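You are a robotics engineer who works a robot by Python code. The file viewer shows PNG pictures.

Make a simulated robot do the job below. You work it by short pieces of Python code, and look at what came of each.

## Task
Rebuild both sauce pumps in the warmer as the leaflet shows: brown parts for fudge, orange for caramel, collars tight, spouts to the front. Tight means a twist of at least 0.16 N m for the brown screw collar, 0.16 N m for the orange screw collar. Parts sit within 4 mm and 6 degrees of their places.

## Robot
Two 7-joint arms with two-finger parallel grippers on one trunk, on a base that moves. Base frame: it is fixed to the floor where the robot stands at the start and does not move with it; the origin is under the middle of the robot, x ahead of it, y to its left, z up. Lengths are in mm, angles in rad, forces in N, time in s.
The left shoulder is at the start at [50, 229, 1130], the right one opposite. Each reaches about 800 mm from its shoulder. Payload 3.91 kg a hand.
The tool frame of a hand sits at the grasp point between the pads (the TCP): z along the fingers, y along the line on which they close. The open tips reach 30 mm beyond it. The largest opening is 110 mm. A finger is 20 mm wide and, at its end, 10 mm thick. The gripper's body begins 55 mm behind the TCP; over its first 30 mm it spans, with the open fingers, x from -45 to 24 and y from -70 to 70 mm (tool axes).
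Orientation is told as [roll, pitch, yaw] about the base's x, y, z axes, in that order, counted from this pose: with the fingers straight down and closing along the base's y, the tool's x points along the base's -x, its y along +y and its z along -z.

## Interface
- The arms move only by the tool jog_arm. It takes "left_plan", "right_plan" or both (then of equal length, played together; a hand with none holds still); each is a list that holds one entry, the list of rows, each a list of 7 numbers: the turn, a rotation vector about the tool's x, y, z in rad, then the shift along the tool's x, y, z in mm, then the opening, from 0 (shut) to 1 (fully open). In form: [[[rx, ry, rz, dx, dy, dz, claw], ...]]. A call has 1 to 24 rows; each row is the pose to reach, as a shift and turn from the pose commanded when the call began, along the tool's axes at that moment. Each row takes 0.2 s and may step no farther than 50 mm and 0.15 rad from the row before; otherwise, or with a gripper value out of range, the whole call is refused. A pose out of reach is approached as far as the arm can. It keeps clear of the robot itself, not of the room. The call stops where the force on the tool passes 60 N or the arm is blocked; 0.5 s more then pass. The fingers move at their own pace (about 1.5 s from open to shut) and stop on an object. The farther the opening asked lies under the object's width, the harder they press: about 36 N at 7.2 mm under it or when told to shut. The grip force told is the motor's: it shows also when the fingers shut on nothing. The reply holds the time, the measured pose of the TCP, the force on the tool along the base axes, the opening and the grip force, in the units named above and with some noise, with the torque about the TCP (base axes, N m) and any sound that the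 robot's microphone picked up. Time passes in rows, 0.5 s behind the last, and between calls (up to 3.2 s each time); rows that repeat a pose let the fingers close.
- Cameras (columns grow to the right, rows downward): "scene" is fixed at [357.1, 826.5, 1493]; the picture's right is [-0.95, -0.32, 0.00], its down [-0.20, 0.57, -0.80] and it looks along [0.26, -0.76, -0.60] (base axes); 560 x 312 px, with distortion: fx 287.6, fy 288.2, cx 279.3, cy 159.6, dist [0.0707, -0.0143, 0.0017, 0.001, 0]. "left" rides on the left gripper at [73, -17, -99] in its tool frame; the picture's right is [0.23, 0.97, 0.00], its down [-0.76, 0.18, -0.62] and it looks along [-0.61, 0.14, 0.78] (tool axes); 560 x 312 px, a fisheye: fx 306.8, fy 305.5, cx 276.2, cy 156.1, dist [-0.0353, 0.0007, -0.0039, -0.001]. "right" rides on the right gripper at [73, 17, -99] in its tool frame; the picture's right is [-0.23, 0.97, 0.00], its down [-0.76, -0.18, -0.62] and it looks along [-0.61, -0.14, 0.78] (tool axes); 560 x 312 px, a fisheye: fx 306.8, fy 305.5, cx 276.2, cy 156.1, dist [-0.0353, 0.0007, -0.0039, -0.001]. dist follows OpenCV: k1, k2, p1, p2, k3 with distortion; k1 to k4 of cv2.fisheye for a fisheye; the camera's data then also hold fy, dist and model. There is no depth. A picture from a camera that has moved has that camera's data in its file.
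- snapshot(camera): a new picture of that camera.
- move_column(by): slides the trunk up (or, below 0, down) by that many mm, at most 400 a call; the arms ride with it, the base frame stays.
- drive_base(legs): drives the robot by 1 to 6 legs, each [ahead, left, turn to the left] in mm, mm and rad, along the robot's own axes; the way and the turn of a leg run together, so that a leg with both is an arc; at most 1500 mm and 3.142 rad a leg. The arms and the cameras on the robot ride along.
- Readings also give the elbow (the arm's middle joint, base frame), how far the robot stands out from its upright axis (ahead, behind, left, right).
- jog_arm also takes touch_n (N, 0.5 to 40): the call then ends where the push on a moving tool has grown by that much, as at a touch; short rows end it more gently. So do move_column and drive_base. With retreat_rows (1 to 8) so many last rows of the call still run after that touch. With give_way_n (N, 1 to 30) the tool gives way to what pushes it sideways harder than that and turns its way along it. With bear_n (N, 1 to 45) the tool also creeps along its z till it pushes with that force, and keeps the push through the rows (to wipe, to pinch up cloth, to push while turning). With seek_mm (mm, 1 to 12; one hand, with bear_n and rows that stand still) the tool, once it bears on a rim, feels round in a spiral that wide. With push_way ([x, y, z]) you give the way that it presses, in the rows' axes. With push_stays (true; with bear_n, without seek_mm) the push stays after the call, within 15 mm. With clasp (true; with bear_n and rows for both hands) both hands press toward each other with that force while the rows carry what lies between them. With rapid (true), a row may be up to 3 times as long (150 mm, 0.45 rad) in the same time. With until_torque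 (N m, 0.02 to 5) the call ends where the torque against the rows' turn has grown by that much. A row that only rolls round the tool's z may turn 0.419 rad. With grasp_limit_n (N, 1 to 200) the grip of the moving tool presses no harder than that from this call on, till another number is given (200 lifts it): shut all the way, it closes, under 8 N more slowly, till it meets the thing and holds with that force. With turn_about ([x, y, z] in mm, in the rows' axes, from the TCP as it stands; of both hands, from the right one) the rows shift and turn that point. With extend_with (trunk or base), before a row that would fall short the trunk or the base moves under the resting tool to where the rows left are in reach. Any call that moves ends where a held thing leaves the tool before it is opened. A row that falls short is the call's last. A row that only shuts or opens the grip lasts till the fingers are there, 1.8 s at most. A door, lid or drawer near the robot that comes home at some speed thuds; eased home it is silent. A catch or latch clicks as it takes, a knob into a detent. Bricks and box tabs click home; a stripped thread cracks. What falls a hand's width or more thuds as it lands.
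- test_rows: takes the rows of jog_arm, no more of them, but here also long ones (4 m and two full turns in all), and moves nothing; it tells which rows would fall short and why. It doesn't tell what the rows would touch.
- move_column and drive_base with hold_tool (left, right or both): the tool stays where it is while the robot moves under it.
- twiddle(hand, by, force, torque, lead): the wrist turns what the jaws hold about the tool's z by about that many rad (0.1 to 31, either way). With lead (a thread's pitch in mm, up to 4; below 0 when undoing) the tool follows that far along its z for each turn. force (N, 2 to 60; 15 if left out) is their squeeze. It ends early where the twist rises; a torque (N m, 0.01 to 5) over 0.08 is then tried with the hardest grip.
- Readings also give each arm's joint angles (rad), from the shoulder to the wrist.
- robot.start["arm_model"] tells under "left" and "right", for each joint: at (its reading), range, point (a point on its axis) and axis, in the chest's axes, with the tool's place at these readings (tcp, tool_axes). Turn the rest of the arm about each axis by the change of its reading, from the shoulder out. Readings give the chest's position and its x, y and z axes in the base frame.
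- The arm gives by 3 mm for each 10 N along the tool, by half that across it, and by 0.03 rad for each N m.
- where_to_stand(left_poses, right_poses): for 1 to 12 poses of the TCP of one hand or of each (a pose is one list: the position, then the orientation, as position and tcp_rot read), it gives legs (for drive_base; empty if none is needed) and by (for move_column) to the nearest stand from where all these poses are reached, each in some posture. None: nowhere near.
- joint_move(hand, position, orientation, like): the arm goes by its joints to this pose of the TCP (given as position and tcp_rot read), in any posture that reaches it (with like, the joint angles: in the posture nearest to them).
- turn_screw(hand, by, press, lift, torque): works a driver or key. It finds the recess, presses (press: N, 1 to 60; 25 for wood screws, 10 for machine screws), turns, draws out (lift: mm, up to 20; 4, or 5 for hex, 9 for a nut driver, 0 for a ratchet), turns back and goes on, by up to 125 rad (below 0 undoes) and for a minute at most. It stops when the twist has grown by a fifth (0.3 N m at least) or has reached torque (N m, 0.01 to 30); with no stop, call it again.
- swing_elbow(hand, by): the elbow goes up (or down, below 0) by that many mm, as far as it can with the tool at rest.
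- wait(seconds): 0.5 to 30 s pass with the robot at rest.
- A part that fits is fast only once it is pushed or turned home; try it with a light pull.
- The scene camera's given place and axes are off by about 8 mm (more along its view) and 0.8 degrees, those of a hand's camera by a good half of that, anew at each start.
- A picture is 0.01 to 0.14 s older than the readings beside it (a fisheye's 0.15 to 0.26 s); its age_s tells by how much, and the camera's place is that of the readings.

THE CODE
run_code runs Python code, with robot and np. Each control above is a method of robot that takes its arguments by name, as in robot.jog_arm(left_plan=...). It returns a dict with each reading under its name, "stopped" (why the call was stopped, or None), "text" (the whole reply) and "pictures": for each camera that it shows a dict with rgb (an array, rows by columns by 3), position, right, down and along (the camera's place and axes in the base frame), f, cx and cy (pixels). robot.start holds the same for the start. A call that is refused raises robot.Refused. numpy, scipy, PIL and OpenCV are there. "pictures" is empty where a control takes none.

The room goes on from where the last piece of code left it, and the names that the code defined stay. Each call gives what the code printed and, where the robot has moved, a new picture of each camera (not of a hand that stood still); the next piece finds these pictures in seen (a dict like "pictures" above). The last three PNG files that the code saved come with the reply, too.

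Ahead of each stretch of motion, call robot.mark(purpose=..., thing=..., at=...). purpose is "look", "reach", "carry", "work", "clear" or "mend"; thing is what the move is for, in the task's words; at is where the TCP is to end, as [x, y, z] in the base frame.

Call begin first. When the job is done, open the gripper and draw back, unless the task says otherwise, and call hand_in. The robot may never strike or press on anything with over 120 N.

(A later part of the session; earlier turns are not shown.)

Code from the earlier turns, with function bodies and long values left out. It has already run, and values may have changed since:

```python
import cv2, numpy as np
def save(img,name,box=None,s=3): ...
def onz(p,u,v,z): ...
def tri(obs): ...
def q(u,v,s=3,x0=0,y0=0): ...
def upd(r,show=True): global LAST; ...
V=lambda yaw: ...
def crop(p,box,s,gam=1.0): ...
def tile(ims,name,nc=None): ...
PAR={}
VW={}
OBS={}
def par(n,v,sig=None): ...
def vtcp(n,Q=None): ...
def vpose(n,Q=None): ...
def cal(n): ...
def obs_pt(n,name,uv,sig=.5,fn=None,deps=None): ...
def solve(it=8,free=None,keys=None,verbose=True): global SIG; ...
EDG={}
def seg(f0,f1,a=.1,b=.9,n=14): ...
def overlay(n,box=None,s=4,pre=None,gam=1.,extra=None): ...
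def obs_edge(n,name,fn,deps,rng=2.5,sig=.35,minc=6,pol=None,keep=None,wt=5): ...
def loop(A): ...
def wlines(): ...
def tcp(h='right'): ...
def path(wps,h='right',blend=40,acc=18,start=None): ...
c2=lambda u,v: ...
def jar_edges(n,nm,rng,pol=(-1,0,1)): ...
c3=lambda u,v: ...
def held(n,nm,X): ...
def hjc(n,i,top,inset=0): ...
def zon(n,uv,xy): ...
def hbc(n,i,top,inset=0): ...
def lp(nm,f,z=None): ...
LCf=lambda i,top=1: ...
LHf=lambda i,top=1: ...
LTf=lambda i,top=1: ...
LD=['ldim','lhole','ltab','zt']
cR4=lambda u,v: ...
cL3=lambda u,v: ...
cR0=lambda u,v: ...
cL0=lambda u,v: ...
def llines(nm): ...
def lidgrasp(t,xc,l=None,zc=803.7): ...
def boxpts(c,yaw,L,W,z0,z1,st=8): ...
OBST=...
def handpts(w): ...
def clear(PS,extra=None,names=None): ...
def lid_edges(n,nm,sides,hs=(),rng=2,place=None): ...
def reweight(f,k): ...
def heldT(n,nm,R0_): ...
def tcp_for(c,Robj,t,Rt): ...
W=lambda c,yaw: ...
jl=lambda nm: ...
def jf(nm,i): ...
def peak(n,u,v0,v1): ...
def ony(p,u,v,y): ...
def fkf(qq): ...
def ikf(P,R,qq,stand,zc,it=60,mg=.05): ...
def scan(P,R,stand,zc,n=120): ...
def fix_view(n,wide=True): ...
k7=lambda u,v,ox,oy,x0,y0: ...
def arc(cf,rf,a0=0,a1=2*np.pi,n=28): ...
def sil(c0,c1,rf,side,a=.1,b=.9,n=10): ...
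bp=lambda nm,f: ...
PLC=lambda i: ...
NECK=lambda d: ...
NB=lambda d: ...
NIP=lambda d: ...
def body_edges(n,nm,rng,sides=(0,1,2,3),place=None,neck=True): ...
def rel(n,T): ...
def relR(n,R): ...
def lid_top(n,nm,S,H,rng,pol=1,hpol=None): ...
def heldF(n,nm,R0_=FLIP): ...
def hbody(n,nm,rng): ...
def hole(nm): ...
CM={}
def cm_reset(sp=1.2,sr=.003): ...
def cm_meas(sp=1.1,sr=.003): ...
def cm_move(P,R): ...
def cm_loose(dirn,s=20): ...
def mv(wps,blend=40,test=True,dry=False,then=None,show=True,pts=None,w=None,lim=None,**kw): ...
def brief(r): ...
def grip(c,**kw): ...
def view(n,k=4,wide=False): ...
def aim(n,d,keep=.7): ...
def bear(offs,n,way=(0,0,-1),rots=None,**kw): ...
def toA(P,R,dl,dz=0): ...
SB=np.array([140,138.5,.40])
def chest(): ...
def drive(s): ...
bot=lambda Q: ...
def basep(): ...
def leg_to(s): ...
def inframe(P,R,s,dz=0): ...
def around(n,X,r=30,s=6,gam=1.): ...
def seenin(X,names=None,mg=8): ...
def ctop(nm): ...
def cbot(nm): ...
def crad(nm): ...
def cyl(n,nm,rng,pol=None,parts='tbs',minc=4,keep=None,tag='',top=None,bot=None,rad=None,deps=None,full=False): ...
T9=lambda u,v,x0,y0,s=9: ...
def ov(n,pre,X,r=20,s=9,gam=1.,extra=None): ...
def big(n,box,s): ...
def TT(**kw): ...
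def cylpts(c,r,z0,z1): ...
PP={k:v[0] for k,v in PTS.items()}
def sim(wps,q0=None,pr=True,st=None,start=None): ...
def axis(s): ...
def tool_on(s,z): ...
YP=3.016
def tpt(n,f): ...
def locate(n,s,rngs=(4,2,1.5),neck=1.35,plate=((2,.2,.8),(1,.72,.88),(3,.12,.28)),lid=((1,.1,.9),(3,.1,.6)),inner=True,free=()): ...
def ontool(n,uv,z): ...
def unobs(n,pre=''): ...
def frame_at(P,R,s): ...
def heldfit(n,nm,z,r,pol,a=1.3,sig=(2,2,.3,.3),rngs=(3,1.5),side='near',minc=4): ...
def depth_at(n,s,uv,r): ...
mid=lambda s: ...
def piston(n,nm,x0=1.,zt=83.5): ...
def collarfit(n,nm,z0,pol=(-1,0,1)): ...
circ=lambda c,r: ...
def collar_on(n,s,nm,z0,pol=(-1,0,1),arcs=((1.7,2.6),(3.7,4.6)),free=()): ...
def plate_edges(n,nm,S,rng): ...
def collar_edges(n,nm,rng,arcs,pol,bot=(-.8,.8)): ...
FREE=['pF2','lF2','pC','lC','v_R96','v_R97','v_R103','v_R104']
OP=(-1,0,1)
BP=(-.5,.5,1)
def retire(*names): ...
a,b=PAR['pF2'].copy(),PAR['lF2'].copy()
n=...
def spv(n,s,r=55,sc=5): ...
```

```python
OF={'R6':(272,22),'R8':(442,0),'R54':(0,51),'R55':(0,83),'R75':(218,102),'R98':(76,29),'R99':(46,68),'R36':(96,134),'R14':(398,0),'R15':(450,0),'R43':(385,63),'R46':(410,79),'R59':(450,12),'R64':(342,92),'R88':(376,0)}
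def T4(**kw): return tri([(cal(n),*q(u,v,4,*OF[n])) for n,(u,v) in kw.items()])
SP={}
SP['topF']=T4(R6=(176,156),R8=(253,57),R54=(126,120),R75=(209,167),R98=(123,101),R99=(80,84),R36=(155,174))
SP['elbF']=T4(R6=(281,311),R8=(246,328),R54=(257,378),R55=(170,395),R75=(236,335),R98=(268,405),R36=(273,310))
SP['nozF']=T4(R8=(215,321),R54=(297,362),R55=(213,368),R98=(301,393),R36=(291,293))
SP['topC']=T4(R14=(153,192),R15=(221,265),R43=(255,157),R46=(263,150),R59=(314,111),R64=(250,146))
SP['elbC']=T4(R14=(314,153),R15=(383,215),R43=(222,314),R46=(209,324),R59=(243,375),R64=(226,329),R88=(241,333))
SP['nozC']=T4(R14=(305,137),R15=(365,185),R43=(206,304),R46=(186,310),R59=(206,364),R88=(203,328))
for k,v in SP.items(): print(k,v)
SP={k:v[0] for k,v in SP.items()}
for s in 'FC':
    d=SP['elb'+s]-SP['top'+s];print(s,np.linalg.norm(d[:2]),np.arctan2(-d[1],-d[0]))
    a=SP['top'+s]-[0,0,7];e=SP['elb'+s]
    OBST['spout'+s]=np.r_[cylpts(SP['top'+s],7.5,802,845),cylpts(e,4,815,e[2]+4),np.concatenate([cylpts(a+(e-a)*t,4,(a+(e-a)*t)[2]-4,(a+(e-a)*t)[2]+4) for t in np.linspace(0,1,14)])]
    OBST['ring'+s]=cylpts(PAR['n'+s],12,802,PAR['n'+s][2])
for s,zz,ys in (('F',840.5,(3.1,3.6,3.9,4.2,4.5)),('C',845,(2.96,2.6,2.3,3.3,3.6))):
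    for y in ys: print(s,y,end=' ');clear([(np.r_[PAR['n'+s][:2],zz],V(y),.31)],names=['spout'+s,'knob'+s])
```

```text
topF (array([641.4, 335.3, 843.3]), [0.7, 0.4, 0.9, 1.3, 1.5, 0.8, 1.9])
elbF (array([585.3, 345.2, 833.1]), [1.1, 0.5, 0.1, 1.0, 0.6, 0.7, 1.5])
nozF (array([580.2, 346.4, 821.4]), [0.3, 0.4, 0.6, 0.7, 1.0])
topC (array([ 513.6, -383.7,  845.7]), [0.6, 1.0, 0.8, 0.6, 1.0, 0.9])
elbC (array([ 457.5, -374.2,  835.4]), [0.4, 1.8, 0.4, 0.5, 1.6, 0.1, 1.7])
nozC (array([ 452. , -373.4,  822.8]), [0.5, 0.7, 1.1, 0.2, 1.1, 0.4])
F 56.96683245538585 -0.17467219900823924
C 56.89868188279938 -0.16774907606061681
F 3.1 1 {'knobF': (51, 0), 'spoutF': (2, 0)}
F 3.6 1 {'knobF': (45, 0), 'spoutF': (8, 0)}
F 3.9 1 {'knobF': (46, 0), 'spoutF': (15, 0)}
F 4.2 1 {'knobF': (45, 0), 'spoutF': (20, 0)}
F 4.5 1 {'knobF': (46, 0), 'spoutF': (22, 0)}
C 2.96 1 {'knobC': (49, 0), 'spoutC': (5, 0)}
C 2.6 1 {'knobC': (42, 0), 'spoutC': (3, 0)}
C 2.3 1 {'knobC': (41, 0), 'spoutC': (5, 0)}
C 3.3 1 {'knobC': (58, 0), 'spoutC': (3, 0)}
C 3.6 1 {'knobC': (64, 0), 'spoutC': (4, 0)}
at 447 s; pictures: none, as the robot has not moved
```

```python
robot.mark(purpose='reach',thing='green gauge ring',at=[577.8,311.4,840.5])
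HS=np.r_[PAR['nF'][:2],885]
wps=[([800,-190,1025],V(3.2),.4,47),([722,-50,985],V(3.3),.36,47),([665,130,940],V(3.65),.36,47),(HS+[12,-30,12],V(4.1),.36,47),(HS,V(4.2),.36,30)]
PS,_=path(wps,start=(CM['P'],CM['R']));clear(PS,names=['leaf','rodF','tubeF','knobF','spoutF'])
r=mv(wps,lim=12)
view('R105');save(crop(VW['R105']['p'],(100,0,460,200),5,1.),'a.png',s=1)
```

```text
19 {'leaf': (52, 6), 'tubeF': (32, 13), 'knobF': (38, 15), 'spoutF': (28, 18), 'rodF': (19, 0)}
t=451.1 p=[577.6, 312.7, 883.2] rot=[0.005, -0.006, -2.082] F=[1.1, 0.0, 0.0] M=[-0.01, -0.03, 0.03] w=40.1 g=0.0
   q=[1.175, 0.356, -1.41, 1.895, -1.918, 1.707, 1.059] el=[719.7, 50.8, 1041.3]
   rows 19 off [-0.3  1.6 -2.2] [-0.007 -0.002  0.002]
at 451 s; pictures: scene, right, a.png
```

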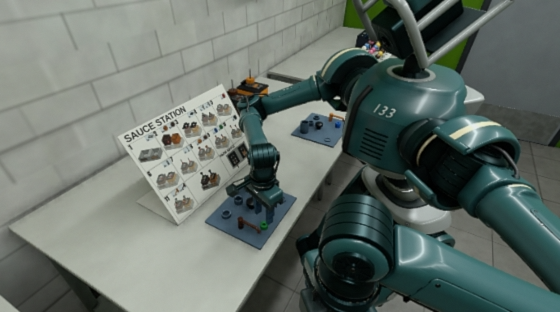

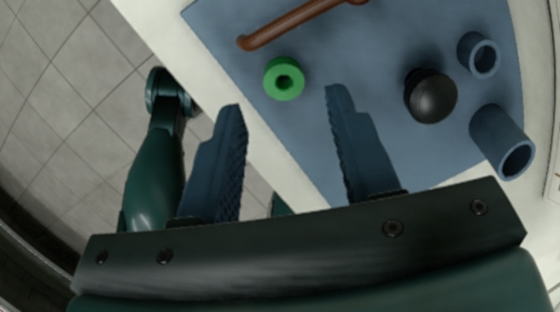

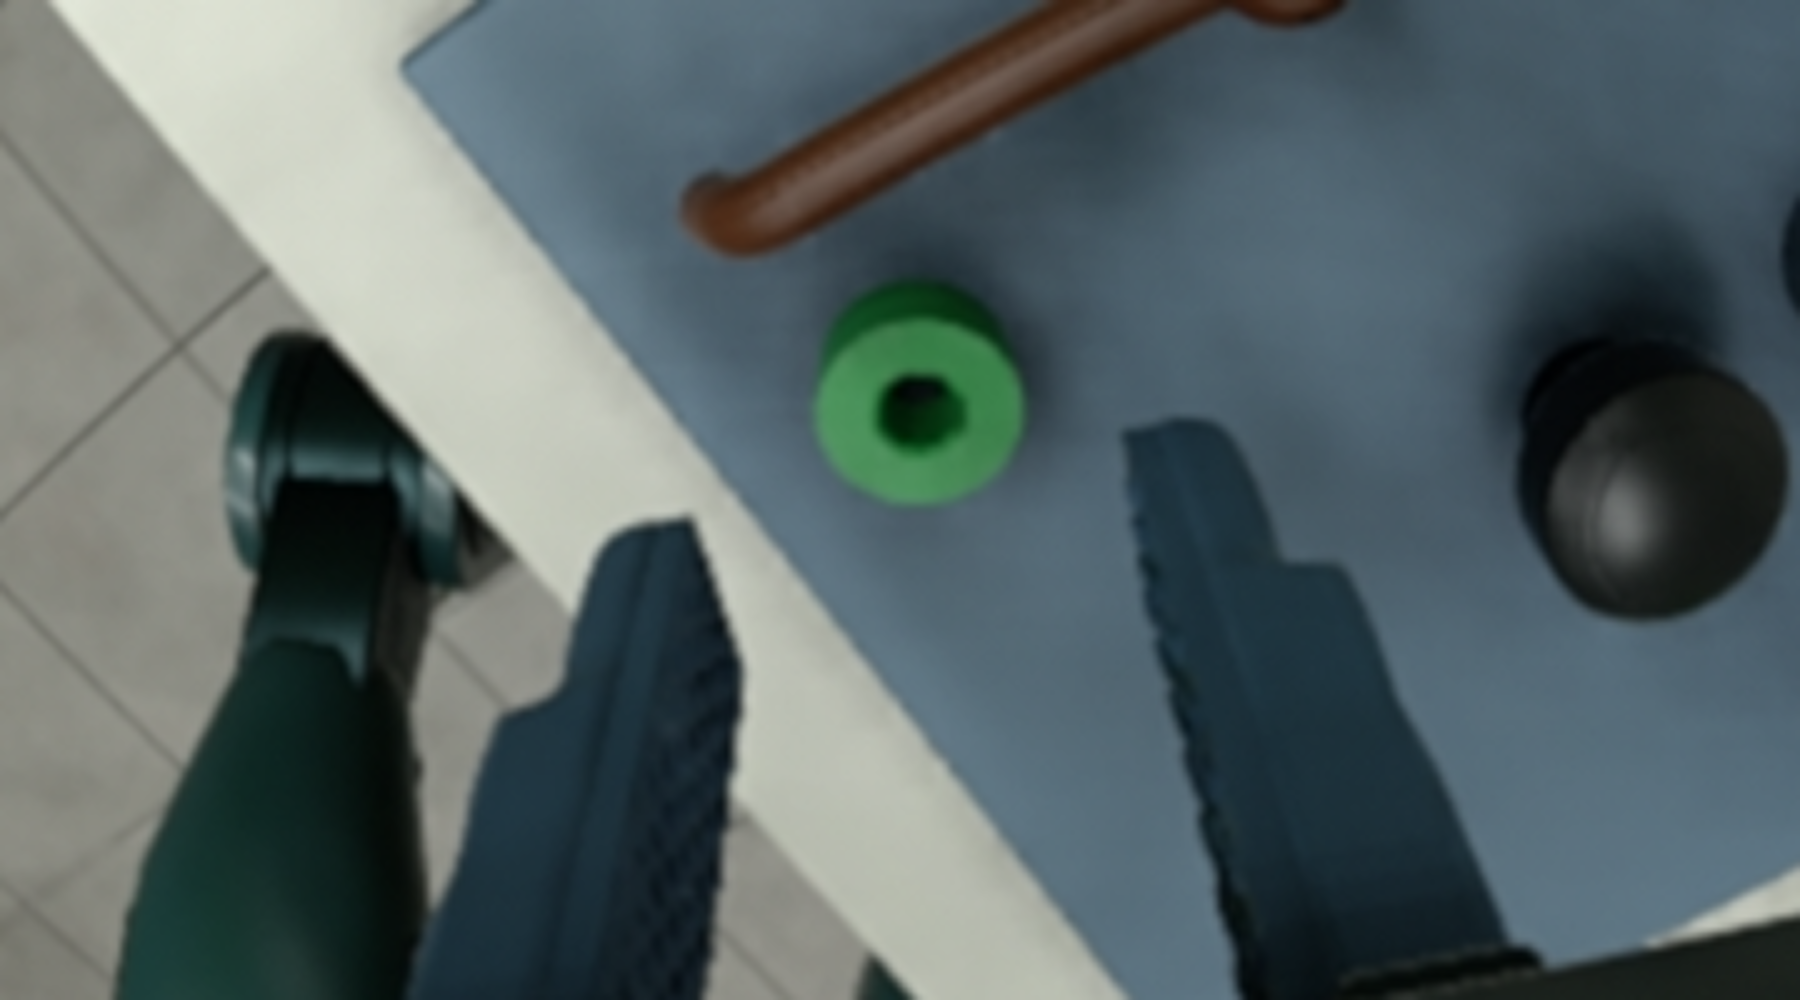

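```python
X=onz(cal('R105'),*q(920,412,5,100,0),818.2);print(X,PAR['nF'][:3],vtcp('R105')[0],CM['P'])
T=np.r_[.6*PAR['nF'][:2]+.4*X[:2],840.5];A=aim('R105',T-vtcp('R105')[0],.4);print(A)
mv([(A+[0,0,20],V(4.2),.34,20),(A,None,.32,12)],blend=10,then=0.)
view('R106');save(crop(VW['R106']['p'],(200,40,380,180),5,.8),'a.png',s=1)
```

```text
[577.46587685 312.10113441 818.2       ] [577.81257712 311.36205039 818.14989579] [577.59346564 312.90859219 882.87912517] [577.78662055 311.75189853 883.16245756]
[577.75115898 311.19500653 840.61333296]
t=452.7 p=[578.1, 311.7, 840.1] rot=[-0.003, 0.0, -2.08] F=[0.6, -0.4, 1.1] M=[0.04, -0.03, 0.05] w=21.4 g=35.8
   q=[1.108, 0.367, -1.466, 1.857, -2.002, 1.625, 1.028] el=[712.2, 41.8, 1018.9]
   rows 6 off [ 0.2  0.4 -0.8] [0.001 0.002 0.003]
at 453 s; pictures: scene, right, a.png
```

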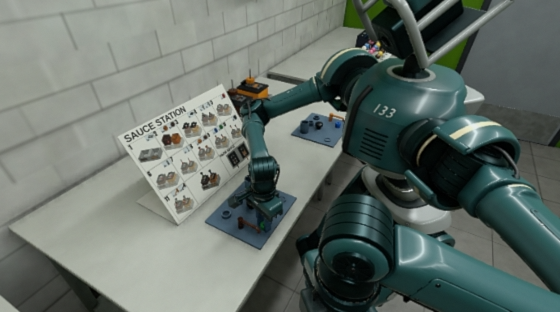

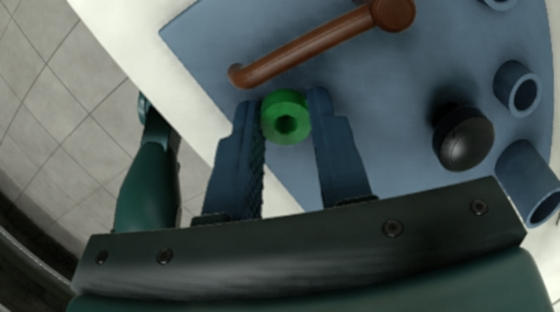

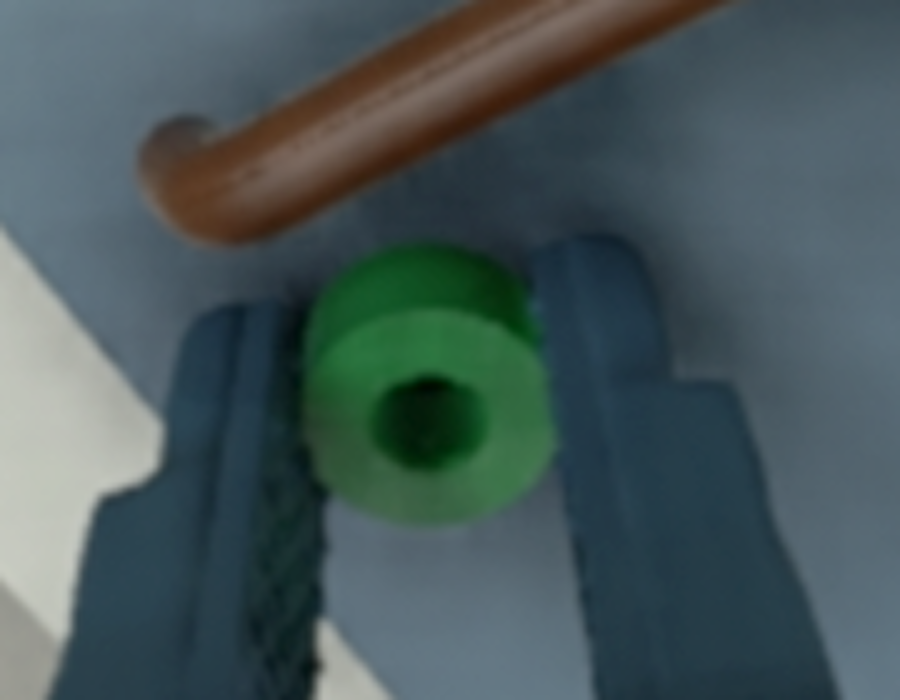

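```python
hr=ontool('R106',q(430,422,5,200,40),21.8);print(hr)
robot.mark(purpose='carry',thing='green gauge ring',at=tool_on('F',995).tolist())
OBST.pop('ringF');P0=CM['P'].copy();T=np.r_[PAR['tF'][:2],1044.5]-V(YP)@np.array([hr[0],hr[1],0])
RNG=cylpts([0,0],12,20,38)
wps=[(P0+[0,0,50],None,0,28),([665,130,965],V(3.65),0,47),([730,-70,1025],V(3.2),0,47),([815,-200,1058],V(YP),0,47),(T+[-4,0,13],None,0,47),(T,None,0,7)]
PS,_=path(wps,blend=16,start=(CM['P'],CM['R']));clear(PS,RNG,names=['leaf','tubeF','knobF','spoutF','rodF'])
r=mv(wps,blend=16)
view('R107',wide=True);save(crop(VW['R107']['p'],(200,0,380,180),5,.8),'a.png',s=1)
```

```text
[-2.32396832 -0.25345704 21.8       ]
22 {'leaf': (74, 11), 'tubeF': (50, 5), 'knobF': (45, 3), 'spoutF': (19, 0), 'rodF': (3, 21)}
t=457.4 p=[935.7, -235.9, 1044.0] rot=[-0.001, 0.004, 3.011] F=[-0.7, -0.1, -0.5] M=[-0.01, 0.01, -0.01] w=21.3 g=36.3
   q=[1.159, 1.534, -0.831, 1.129, -1.73, 1.859, 0.33] el=[650.5, -272.4, 1150.6]
   rows 22 off [-0.4 -1.2 -0.6] [-0.    -0.003 -0.004]
at 457 s; pictures: scene, right, a.png
```

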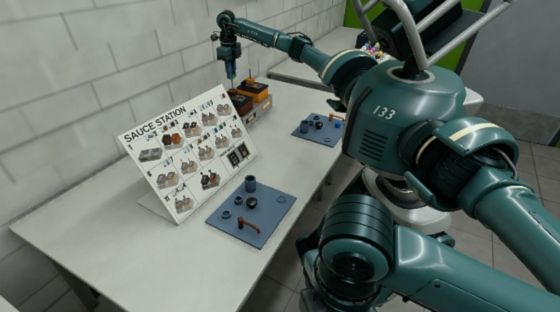

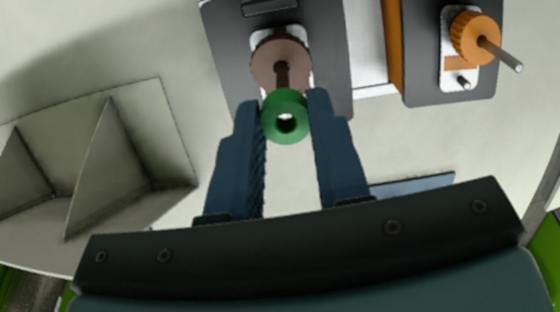

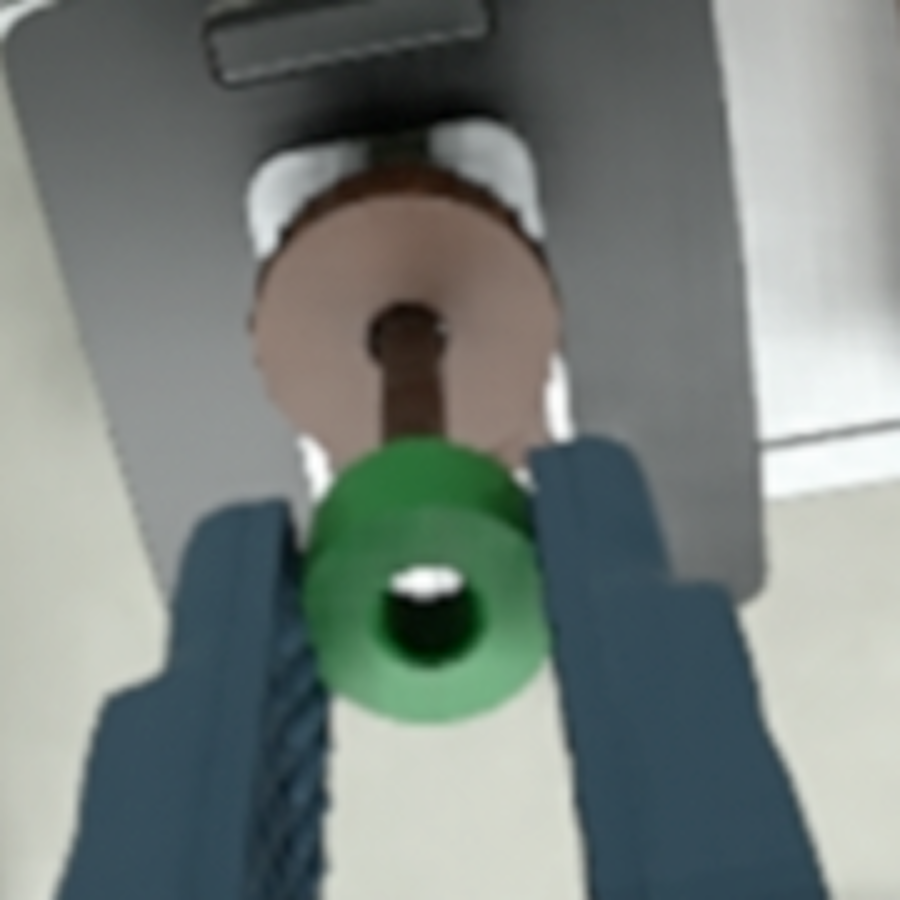

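```python
def ringfit(n,nm,x0,z0,h,pol):
    par(nm,[x0,0,z0,12.05,4.85,h],[2,1.5,.8,.2,.3,.4]);top=tpt(n,lambda Q:Q[nm][:3])
    for rng in (3,2,1.2):
        obs_edge(n,nm+'t',arc(top,crad(nm),2.2,3.9,14),[nm],rng,pol=pol,minc=4,wt=8)
        obs_edge(n,nm+'h',arc(top,lambda Q:Q[nm][4],1.7,4.6,12),[nm],rng,pol=1,minc=8,wt=8)
        obs_edge(n,nm+'b',arc(tpt(n,lambda Q:Q[nm][:3]+[0,0,Q[nm][5]]),crad(nm),-1.,1.,12),[nm],rng,pol=pol,minc=4,wt=8)
        solve(free=[nm],verbose=False)
    print(nm,PAR[nm].round(2),SIG[nm].round(2));return PAR[nm]
def locate2(n,s,pol,rngs=(4,2.5,1.5),arcs=((-1.5,-.9),(.9,1.5)),lid=None,rod=True):
    k='k'+s
    for rng in rngs:
        plate_edges(n,'p'+s,[(2,.2,.38),(2,.62,.8),(1,.82,.9),(3,.1,.18)],rng);lid_top(n,'l'+s,lid or ([(1,.3,.9),(3,.1,.55)] if s=='F' else [(1,.1,.5),(3,.1,.55)]),[],rng)
        obs_edge(n,k+'t',arc(ctop(k),crad(k),-1.,1.,12),[k],min(rng,2),pol=-1,minc=5,wt=8)
        solve(free=['v_'+n],verbose=False)
    print(n,'view shift',PAR['v_'+n].round(3),'true tcp',vtcp(n)[0].round(2))
for s in 'FC': retire('k'+s);par('k'+s,[*PAR['p'+s][:2],956.6,19.55,19.3],[.3,.3,.3,.1,.1])
hr=ringfit('R107','hgF',-2,21.8,15.6,(1,-.5,1));locate2('R107','F',BP)
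rodsil=lambda s:[sil(lambda Q:np.r_[Q['p'+s][:2],935.],lambda Q:Q['t'+s],lambda Q:3.9,sd,.35,1.)(PAR,vpose(n)[0]) for sd in (1,-1)]
n='R107';ex=rodsil('F')+[circ(PAR['tF'],3.9)]
save(overlay('R107',(230,20,340,150),8,extra=ex),'a.png',s=1)
print(vtcp(n)[1].T@(PAR['tF']-vtcp(n)[0]),tcp()[0],CM['P'])
```

```text
hgF [-2.79 -0.44 22.36 11.69  5.07 15.3 ] [0.45 0.1  0.71 0.1  0.09 0.35]
R107 view shift [0.109 0.425 1.353 0.    0.    0.   ] true tcp [ 936.03 -234.98 1045.35]
[-2.48579797 -0.93887722 43.41501653] [ 935.72511367 -235.45836477 1043.89769568] [ 935.80301721 -234.67406401 1044.35613931]
at 457 s; pictures: a.png
```

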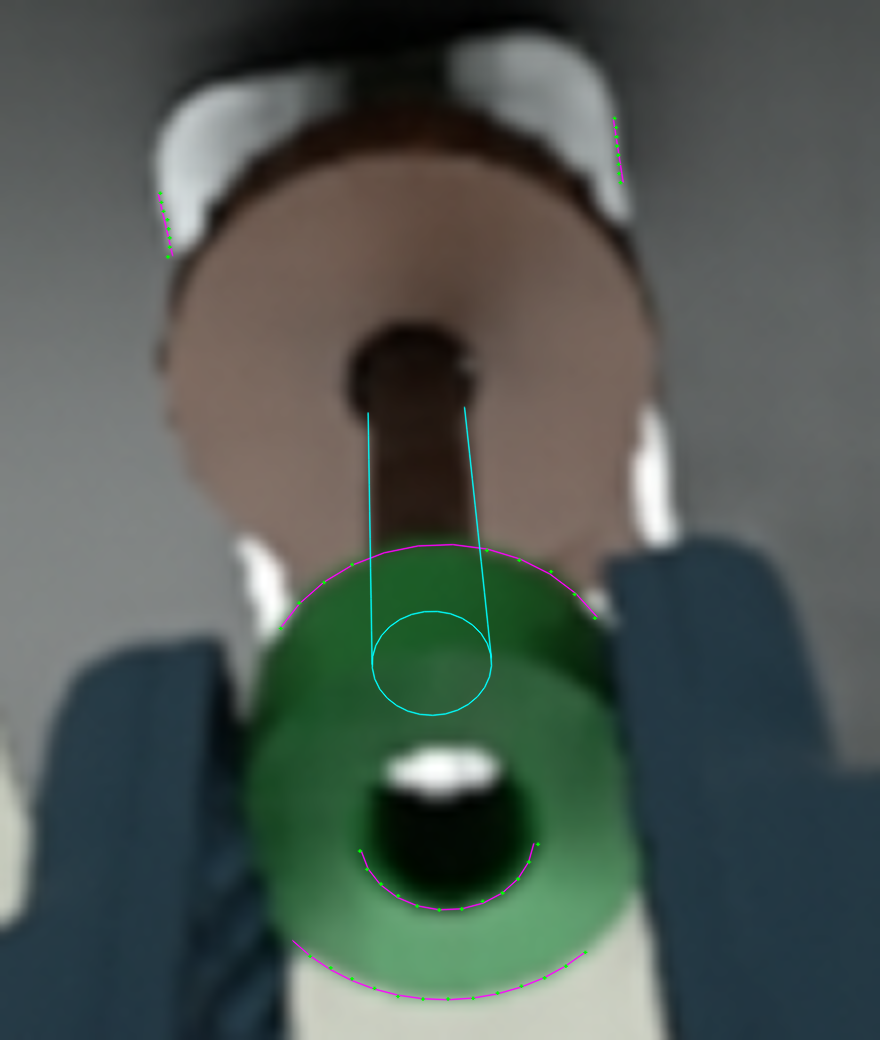

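```python
def model(s): 
    return [circ(PAR['k'+s][:3],19.55),circ(PAR['k'+s][:3],5.),[bp('p'+s,PLC(i))(PAR) for i in (0,1,2,3,0)],circ(bp('p'+s,NIP)(PAR),3.5),circ(PAR['t'+s],3.1)]
save(overlay('R107',(200,0,560,150),5,'zz',extra=model('F')+model('C')),'a.png',s=1)
print(VW['R107']['p'].get('age_s'))
```

```text
0.242
at 457 s; pictures: a.png
```

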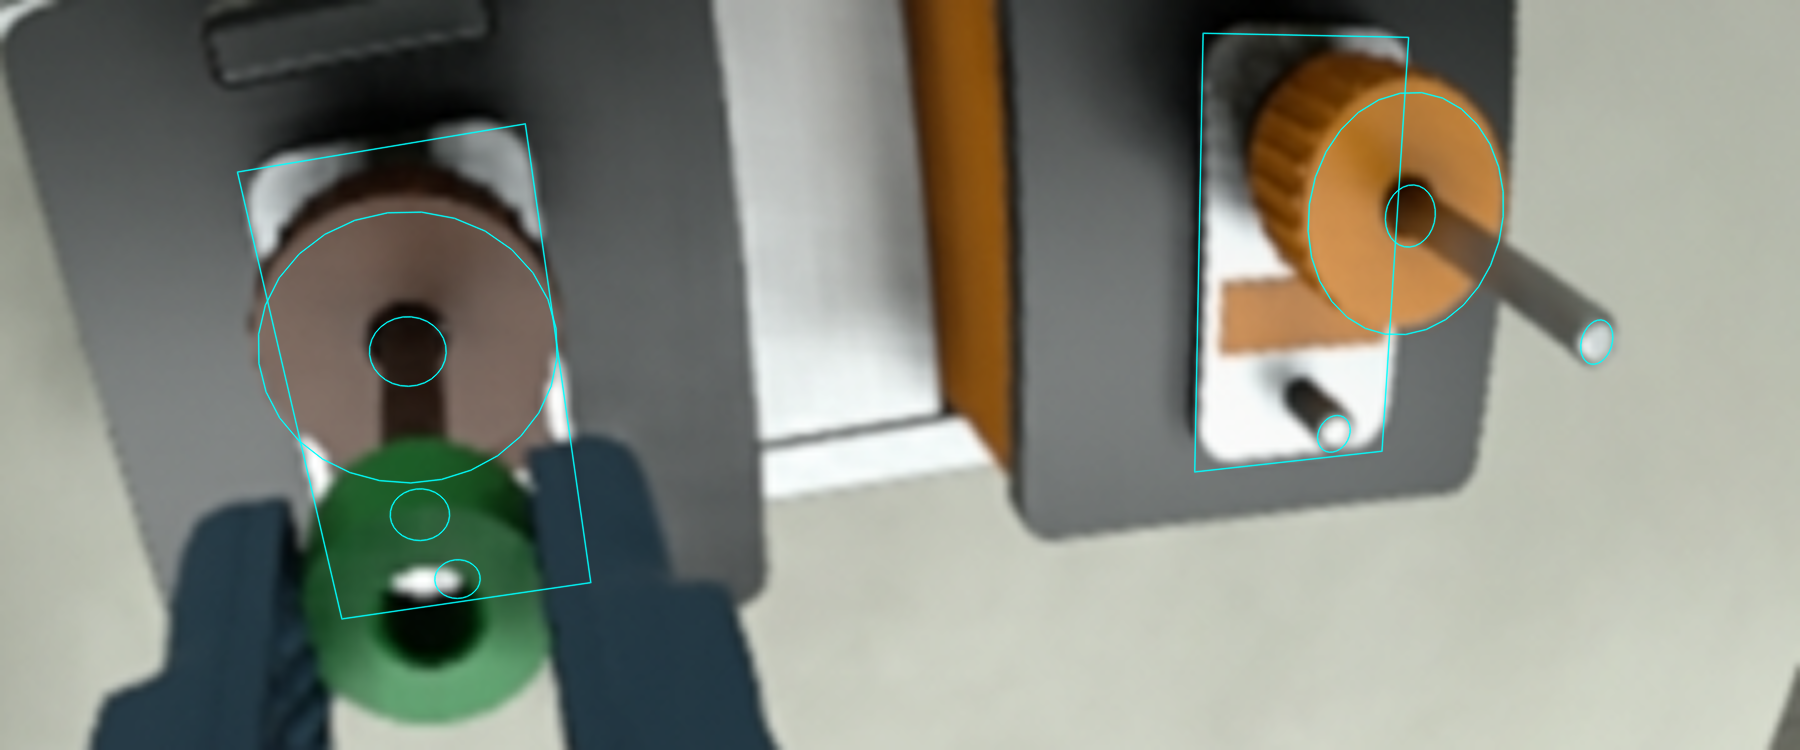

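```python
_oe=obs_edge if 'obs_edge0' not in globals() else obs_edge0
obs_edge0=_oe
def obs_edge(n,name,fn,deps,rng=2.5,sig=None,**k):
    if sig is None: sig=.35 if rng<1.6 else rng/3
    return obs_edge0(n,name,fn,deps,rng,sig,**k)
unobs('R107','p');unobs('R107','l');unobs('R107','k');PAR['v_R107'][:]=0
locate2('R107','F',BP,rngs=(5,3,2,1.5))
n='R107';ex=rodsil('F')+[circ(PAR['tF'],3.9)]
print(vtcp(n)[1].T@(PAR['tF']-vtcp(n)[0]),PAR['hgF'][:3])
save(overlay('R107',(200,0,560,150),5,('p','l','k'),extra=ex+model('C')),'a.png',s=1)
```

```text
R107 view shift [-1.75e+00  8.84e-01  1.41e+00 -1.00e-03 -2.00e-03  0.00e+00] true tcp [ 934.17 -234.53 1045.41]
[-0.66171022 -0.75708338 43.47572218] [-2.79334447 -0.44073333 22.35611514]
at 457 s; pictures: a.png
```

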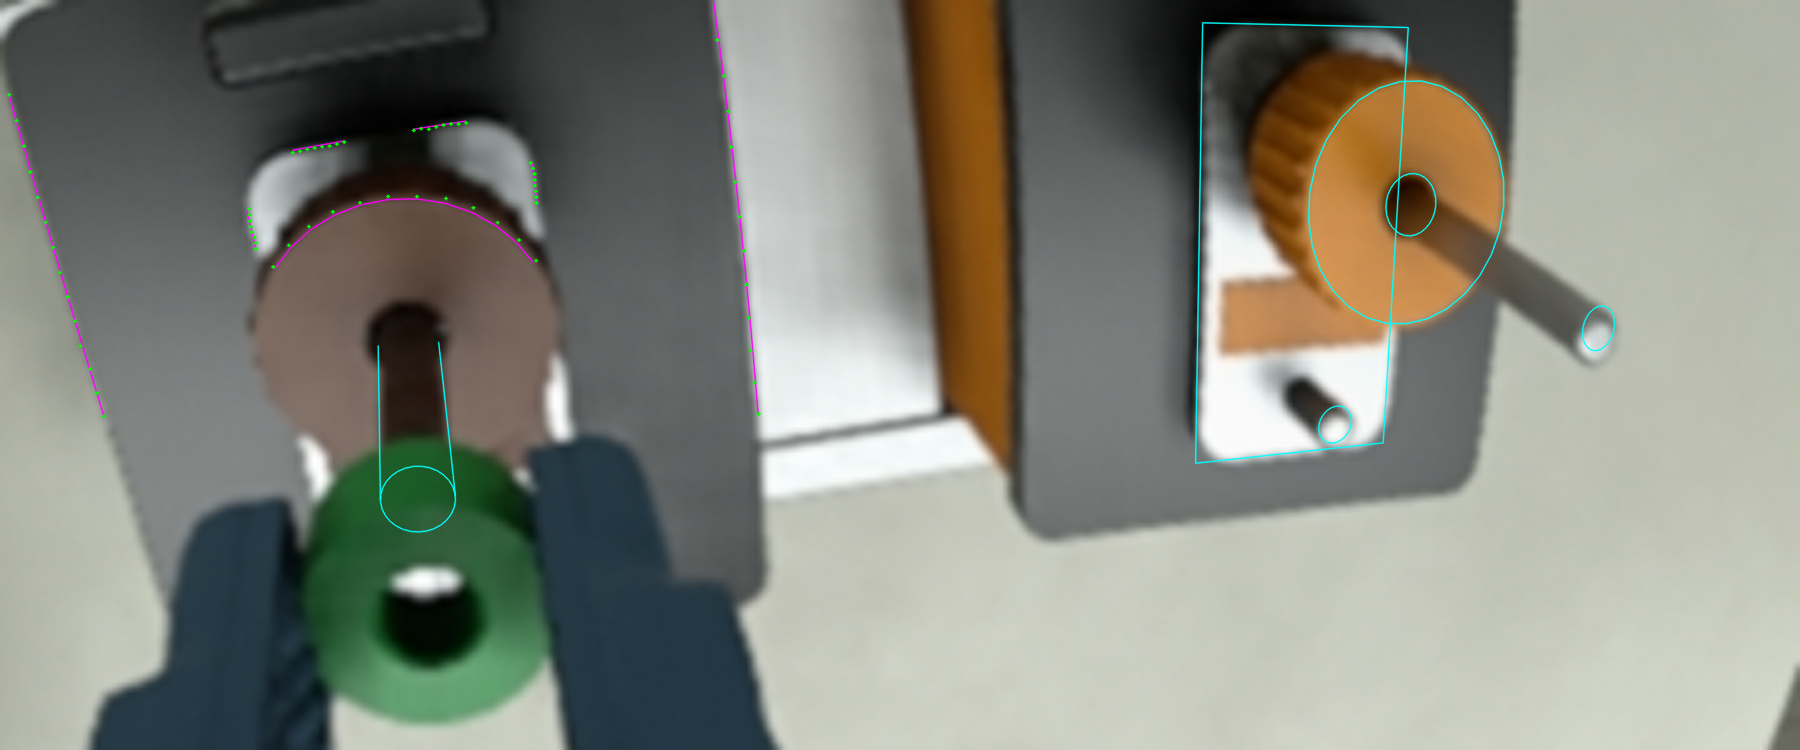

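```python
def rest(t=.5):
    r=upd(robot.wait(seconds=t),False);cm_meas();return r
rest();view('R108',wide=True);locate2('R108','F',BP,rngs=(5,3,2,1.5))
n='R108';ex=rodsil('F')+[circ(PAR['tF'],3.9)]
print(vtcp(n)[1].T@(PAR['tF']-vtcp(n)[0]),PAR['hgF'][:3],tcp()[0],CM['P'])
save(overlay(n,(200,0,560,150),5,('p','l','k'),extra=ex+model('C')),'a.png',s=1)
```

```text
R108 view shift [-1.023e+00  1.041e+00 -2.950e-01 -1.000e-03 -2.000e-03  1.000e-03] true tcp [ 934.72 -234.69 1043.92]
[-1.23922467 -0.86326692 41.98772716] [-2.79334447 -0.44073333 22.35611514] [ 935.52226552 -235.89461916 1044.12730995] [ 935.61693723 -234.97147616 1044.33696827]
at 458 s; pictures: scene, a.png
```

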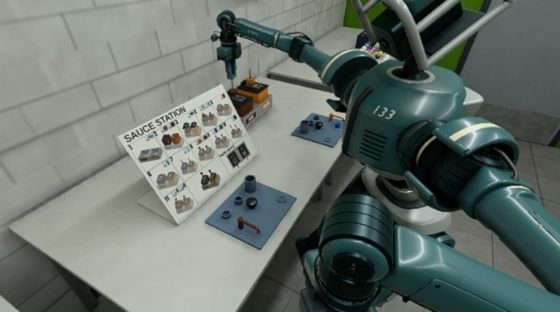

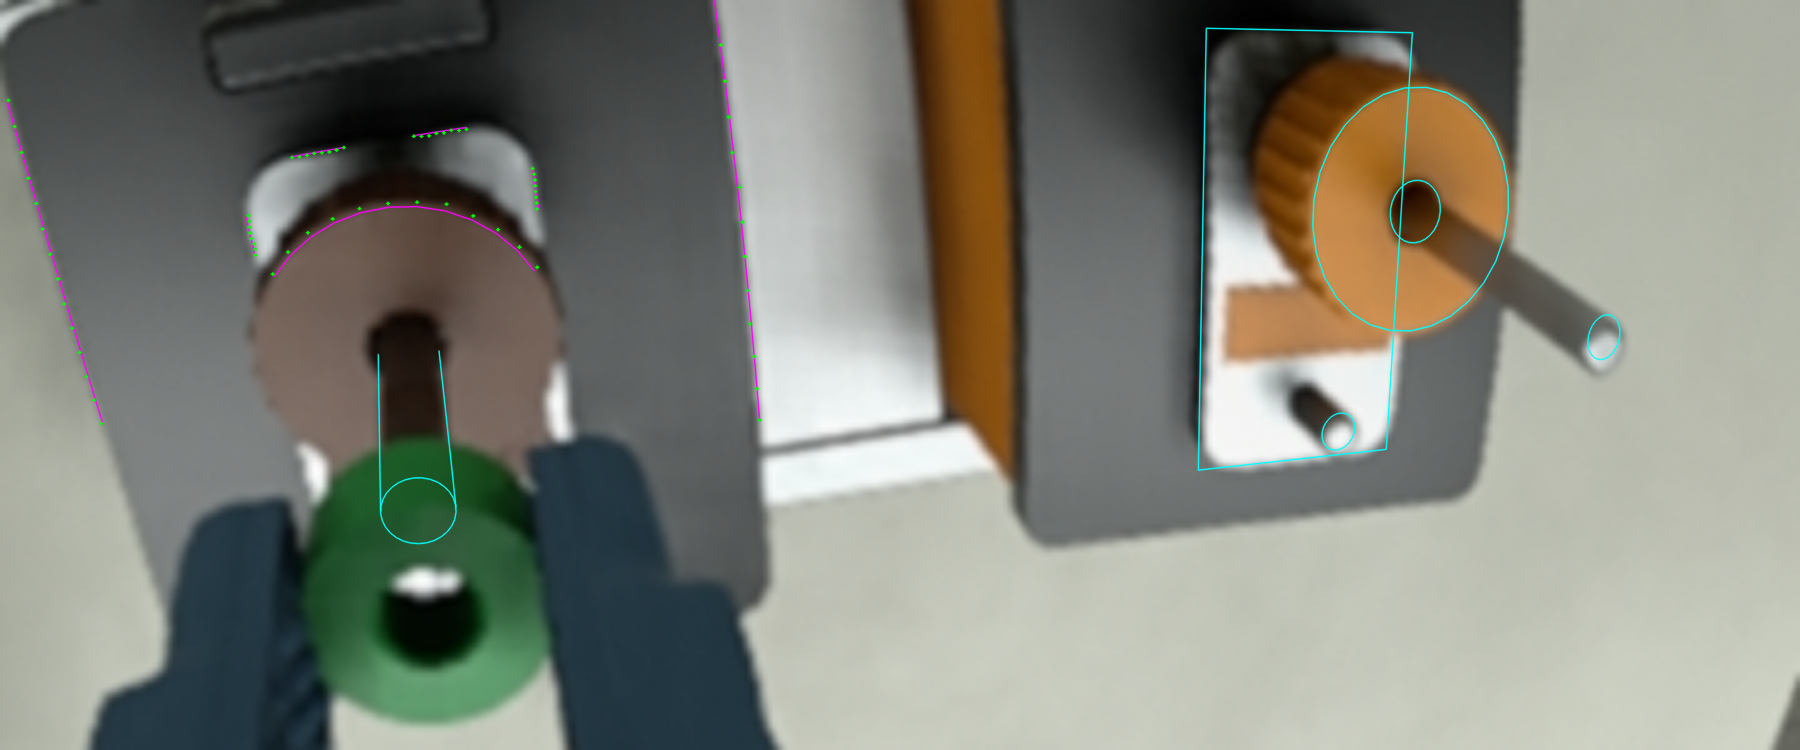

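```python
A=CM['P'][:2]+[1.2,.4]
r=mv([([*A,1043.5],None,0,2),([*A,1034],None,0,4),([A[0]+.3,A[1]+.4,994.5],None,0,9)],blend=.5,touch_n=3,test=False)
view('R109',wide=True);save(crop(VW['R109']['p'],(200,0,380,200),4,.8),'a.png',s=1)
```

```text
t=460.5 p=[935.7, -235.2, 994.8] rot=[-0.001, 0.004, 3.011] F=[0.5, 0.1, 0.1] M=[-0.01, 0.0, 0.01] w=21.3 g=36.1
   q=[1.04, 1.578, -0.92, 1.166, -1.614, 1.679, 0.351] el=[641.0, -277.8, 1152.2]
   rows 9 off [-1.1 -0.6  0.6] [ 0.001 -0.003 -0.003]
at 461 s; pictures: scene, right, a.png
```

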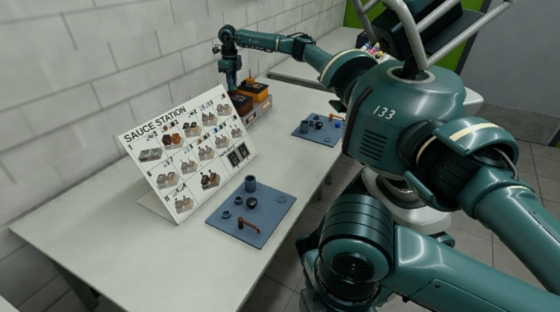

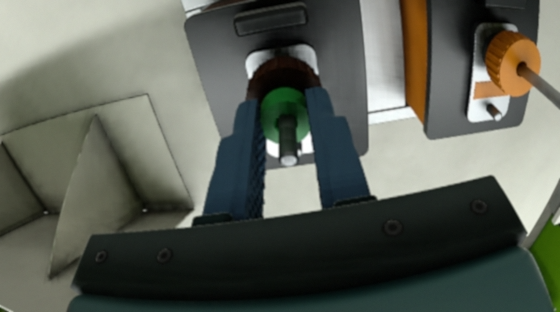

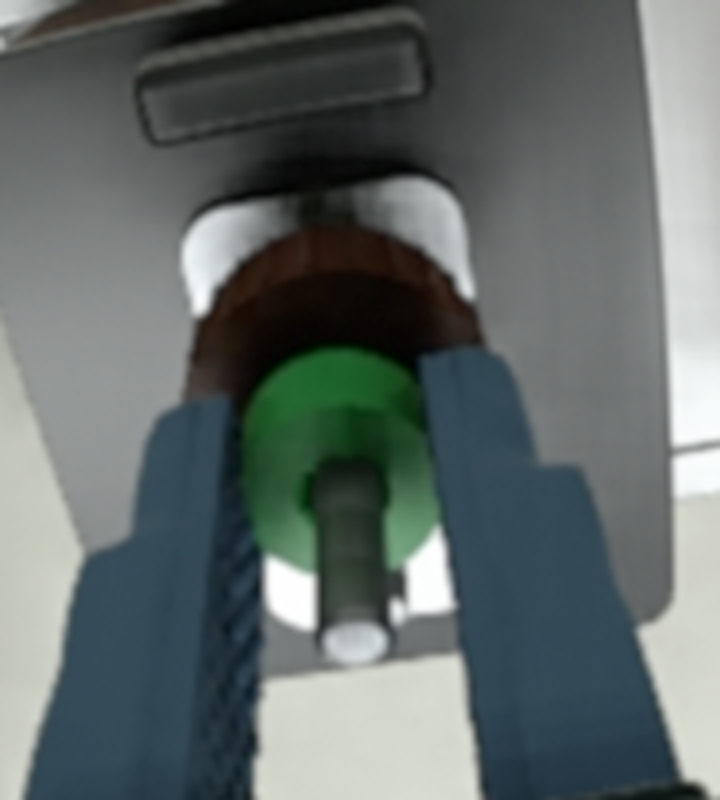

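```python
robot.mark(purpose='clear',thing='green gauge ring',at=tool_on('F',1046).tolist())
P0=CM['P'].copy();grip(.31);view('R110',wide=True)
r=mv([(P0+[-1.5,0,52],None,.34,22)],test=False);view('R111',wide=True)
for y in (1.2,1.4,1.7,2.,3.9,4.1,4.3,4.5): print(y,end=' ');clear([(np.r_[PAR['nC'][:2],845.5],V(y),.33)],names=['spoutC','knobC'])
Pa,Ra=inframe(np.r_[PAR['nC'][:2],905],V(4.3),SB);print(Pa)
wps=[([830,-250,1030],None,.34,47),(Pa,Ra,.36,47)]
mv(wps,dry=True);PS,_=path(wps,start=(CM['P'],CM['R']));clear(PS,names=['rodF','rodC','lidF','lidC','warmer','leaf'])
tile([crop(VW[n]['p'],(200,0,380,180),5,.8) for n in ('R110','R111')],'a.png',2)
```

```text
grip w 34.3 g 0.1 F [0.1, 0.3, 0.1] 
t=462.7 p=[935.2, -233.6, 1046.1] rot=[-0.001, 0.001, 3.013] F=[-0.3, 0.1, -0.1] M=[0.01, 0.01, 0.02] w=37.0 g=0.0
   q=[1.147, 1.527, -0.803, 1.129, -1.74, 1.874, 0.333] el=[651.2, -272.5, 1153.5]
   rows 5 off [ 0.   1.  -0.3] [-0.     0.001 -0.002]
1.2 1 {'knobC': (47, 0), 'spoutC': (18, 0)}
1.4 1 {'knobC': (43, 0), 'spoutC': (23, 0)}
1.7 1 {'knobC': (40, 0), 'spoutC': (19, 0)}
2.0 1 {'knobC': (42, 0), 'spoutC': (13, 0)}
3.9 1 {'knobC': (59, 0), 'spoutC': (7, 0)}
4.1 1 {'knobC': (53, 0), 'spoutC': (12, 0)}
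4.3 1 {'knobC': (48, 0), 'spoutC': (17, 0)}
4.5 1 {'knobC': (43, 0), 'spoutC': (22, 0)}
[ 699.40948167 -273.86974977  905.        ]
17 rows (each 1): every row is in reach
17 {'leaf': (108, 0), 'warmer': (86, 9), 'lidF': (63, 6), 'lidC': (69, 6), 'rodF': (14, 0), 'rodC': (104, 6)}
at 463 s; pictures: scene, right, a.png
```

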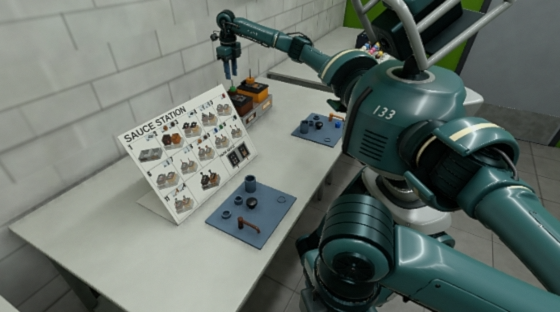

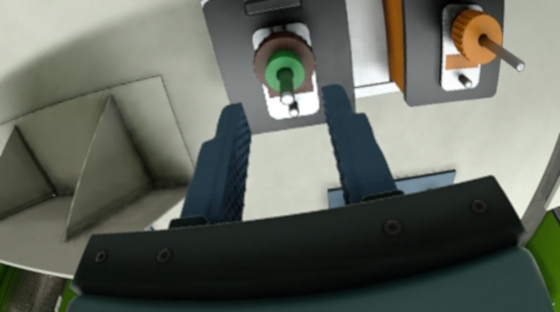

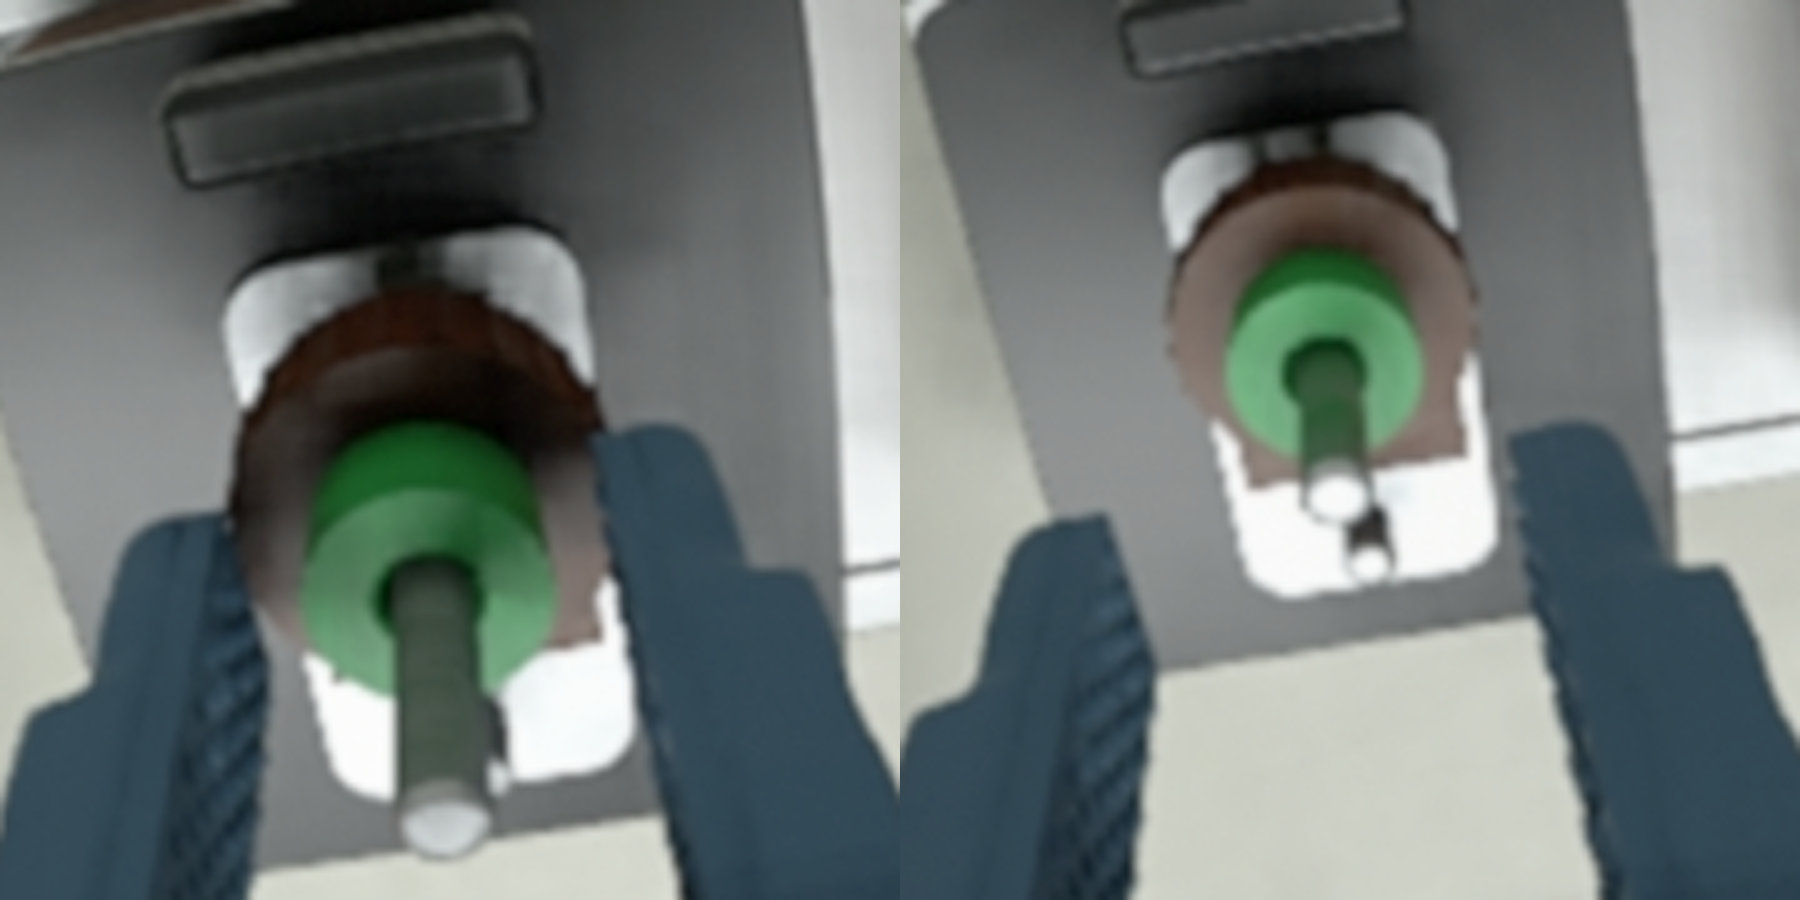

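```python
OBST['pumpF']=np.r_[OBST['pumpF'],cylpts(axis('F'),12,956,973)]
robot.mark(purpose='reach',thing='blue gauge ring',at=[471.6,-338.8,845.5])
Pa,Ra=inframe(np.r_[PAR['nC'][:2],905],V(1.9),SB)
wps=[([840,-250,1032],V(2.75),.34,47),(Pa,Ra,.36,47)]
r=mv(wps,lim=10)
if not r['stopped']:
    drive(SB);view('R112');save(crop(VW['R112']['p'],(100,0,460,200),5,1.),'a.png',s=1)
```

```text
t=465.0 p=[699.6, -273.6, 905.4] rot=[-0.001, 0.001, 2.133] F=[-0.2, 0.6, 0.2] M=[0.01, 0.0, -0.03] w=39.9 g=0.2
   q=[1.154, 2.325, -1.642, 2.049, -1.48, 1.105, 1.335] el=[443.0, -343.7, 1229.4]
   rows 10 off [0.3 0.  0.4] [ 0.001 -0.002 -0.001]
t=466.6 p=[471.9, -338.2, 905.4] rot=[-0.001, 0.0, 1.899] F=[0.6, -0.6, 0.7] M=[-0.01, 0.0, 0.01] w=39.9 g=0.0
   q=[1.154, 2.323, -1.642, 2.049, -1.48, 1.105, 1.335] el=[202.6, -342.7, 1228.0]
   base [140.5, 141.6, 0.402] (array([ 140.2,  139.8, 1149.1]), 0.3988910967263266)
at 467 s; pictures: scene, right, left, a.png
```

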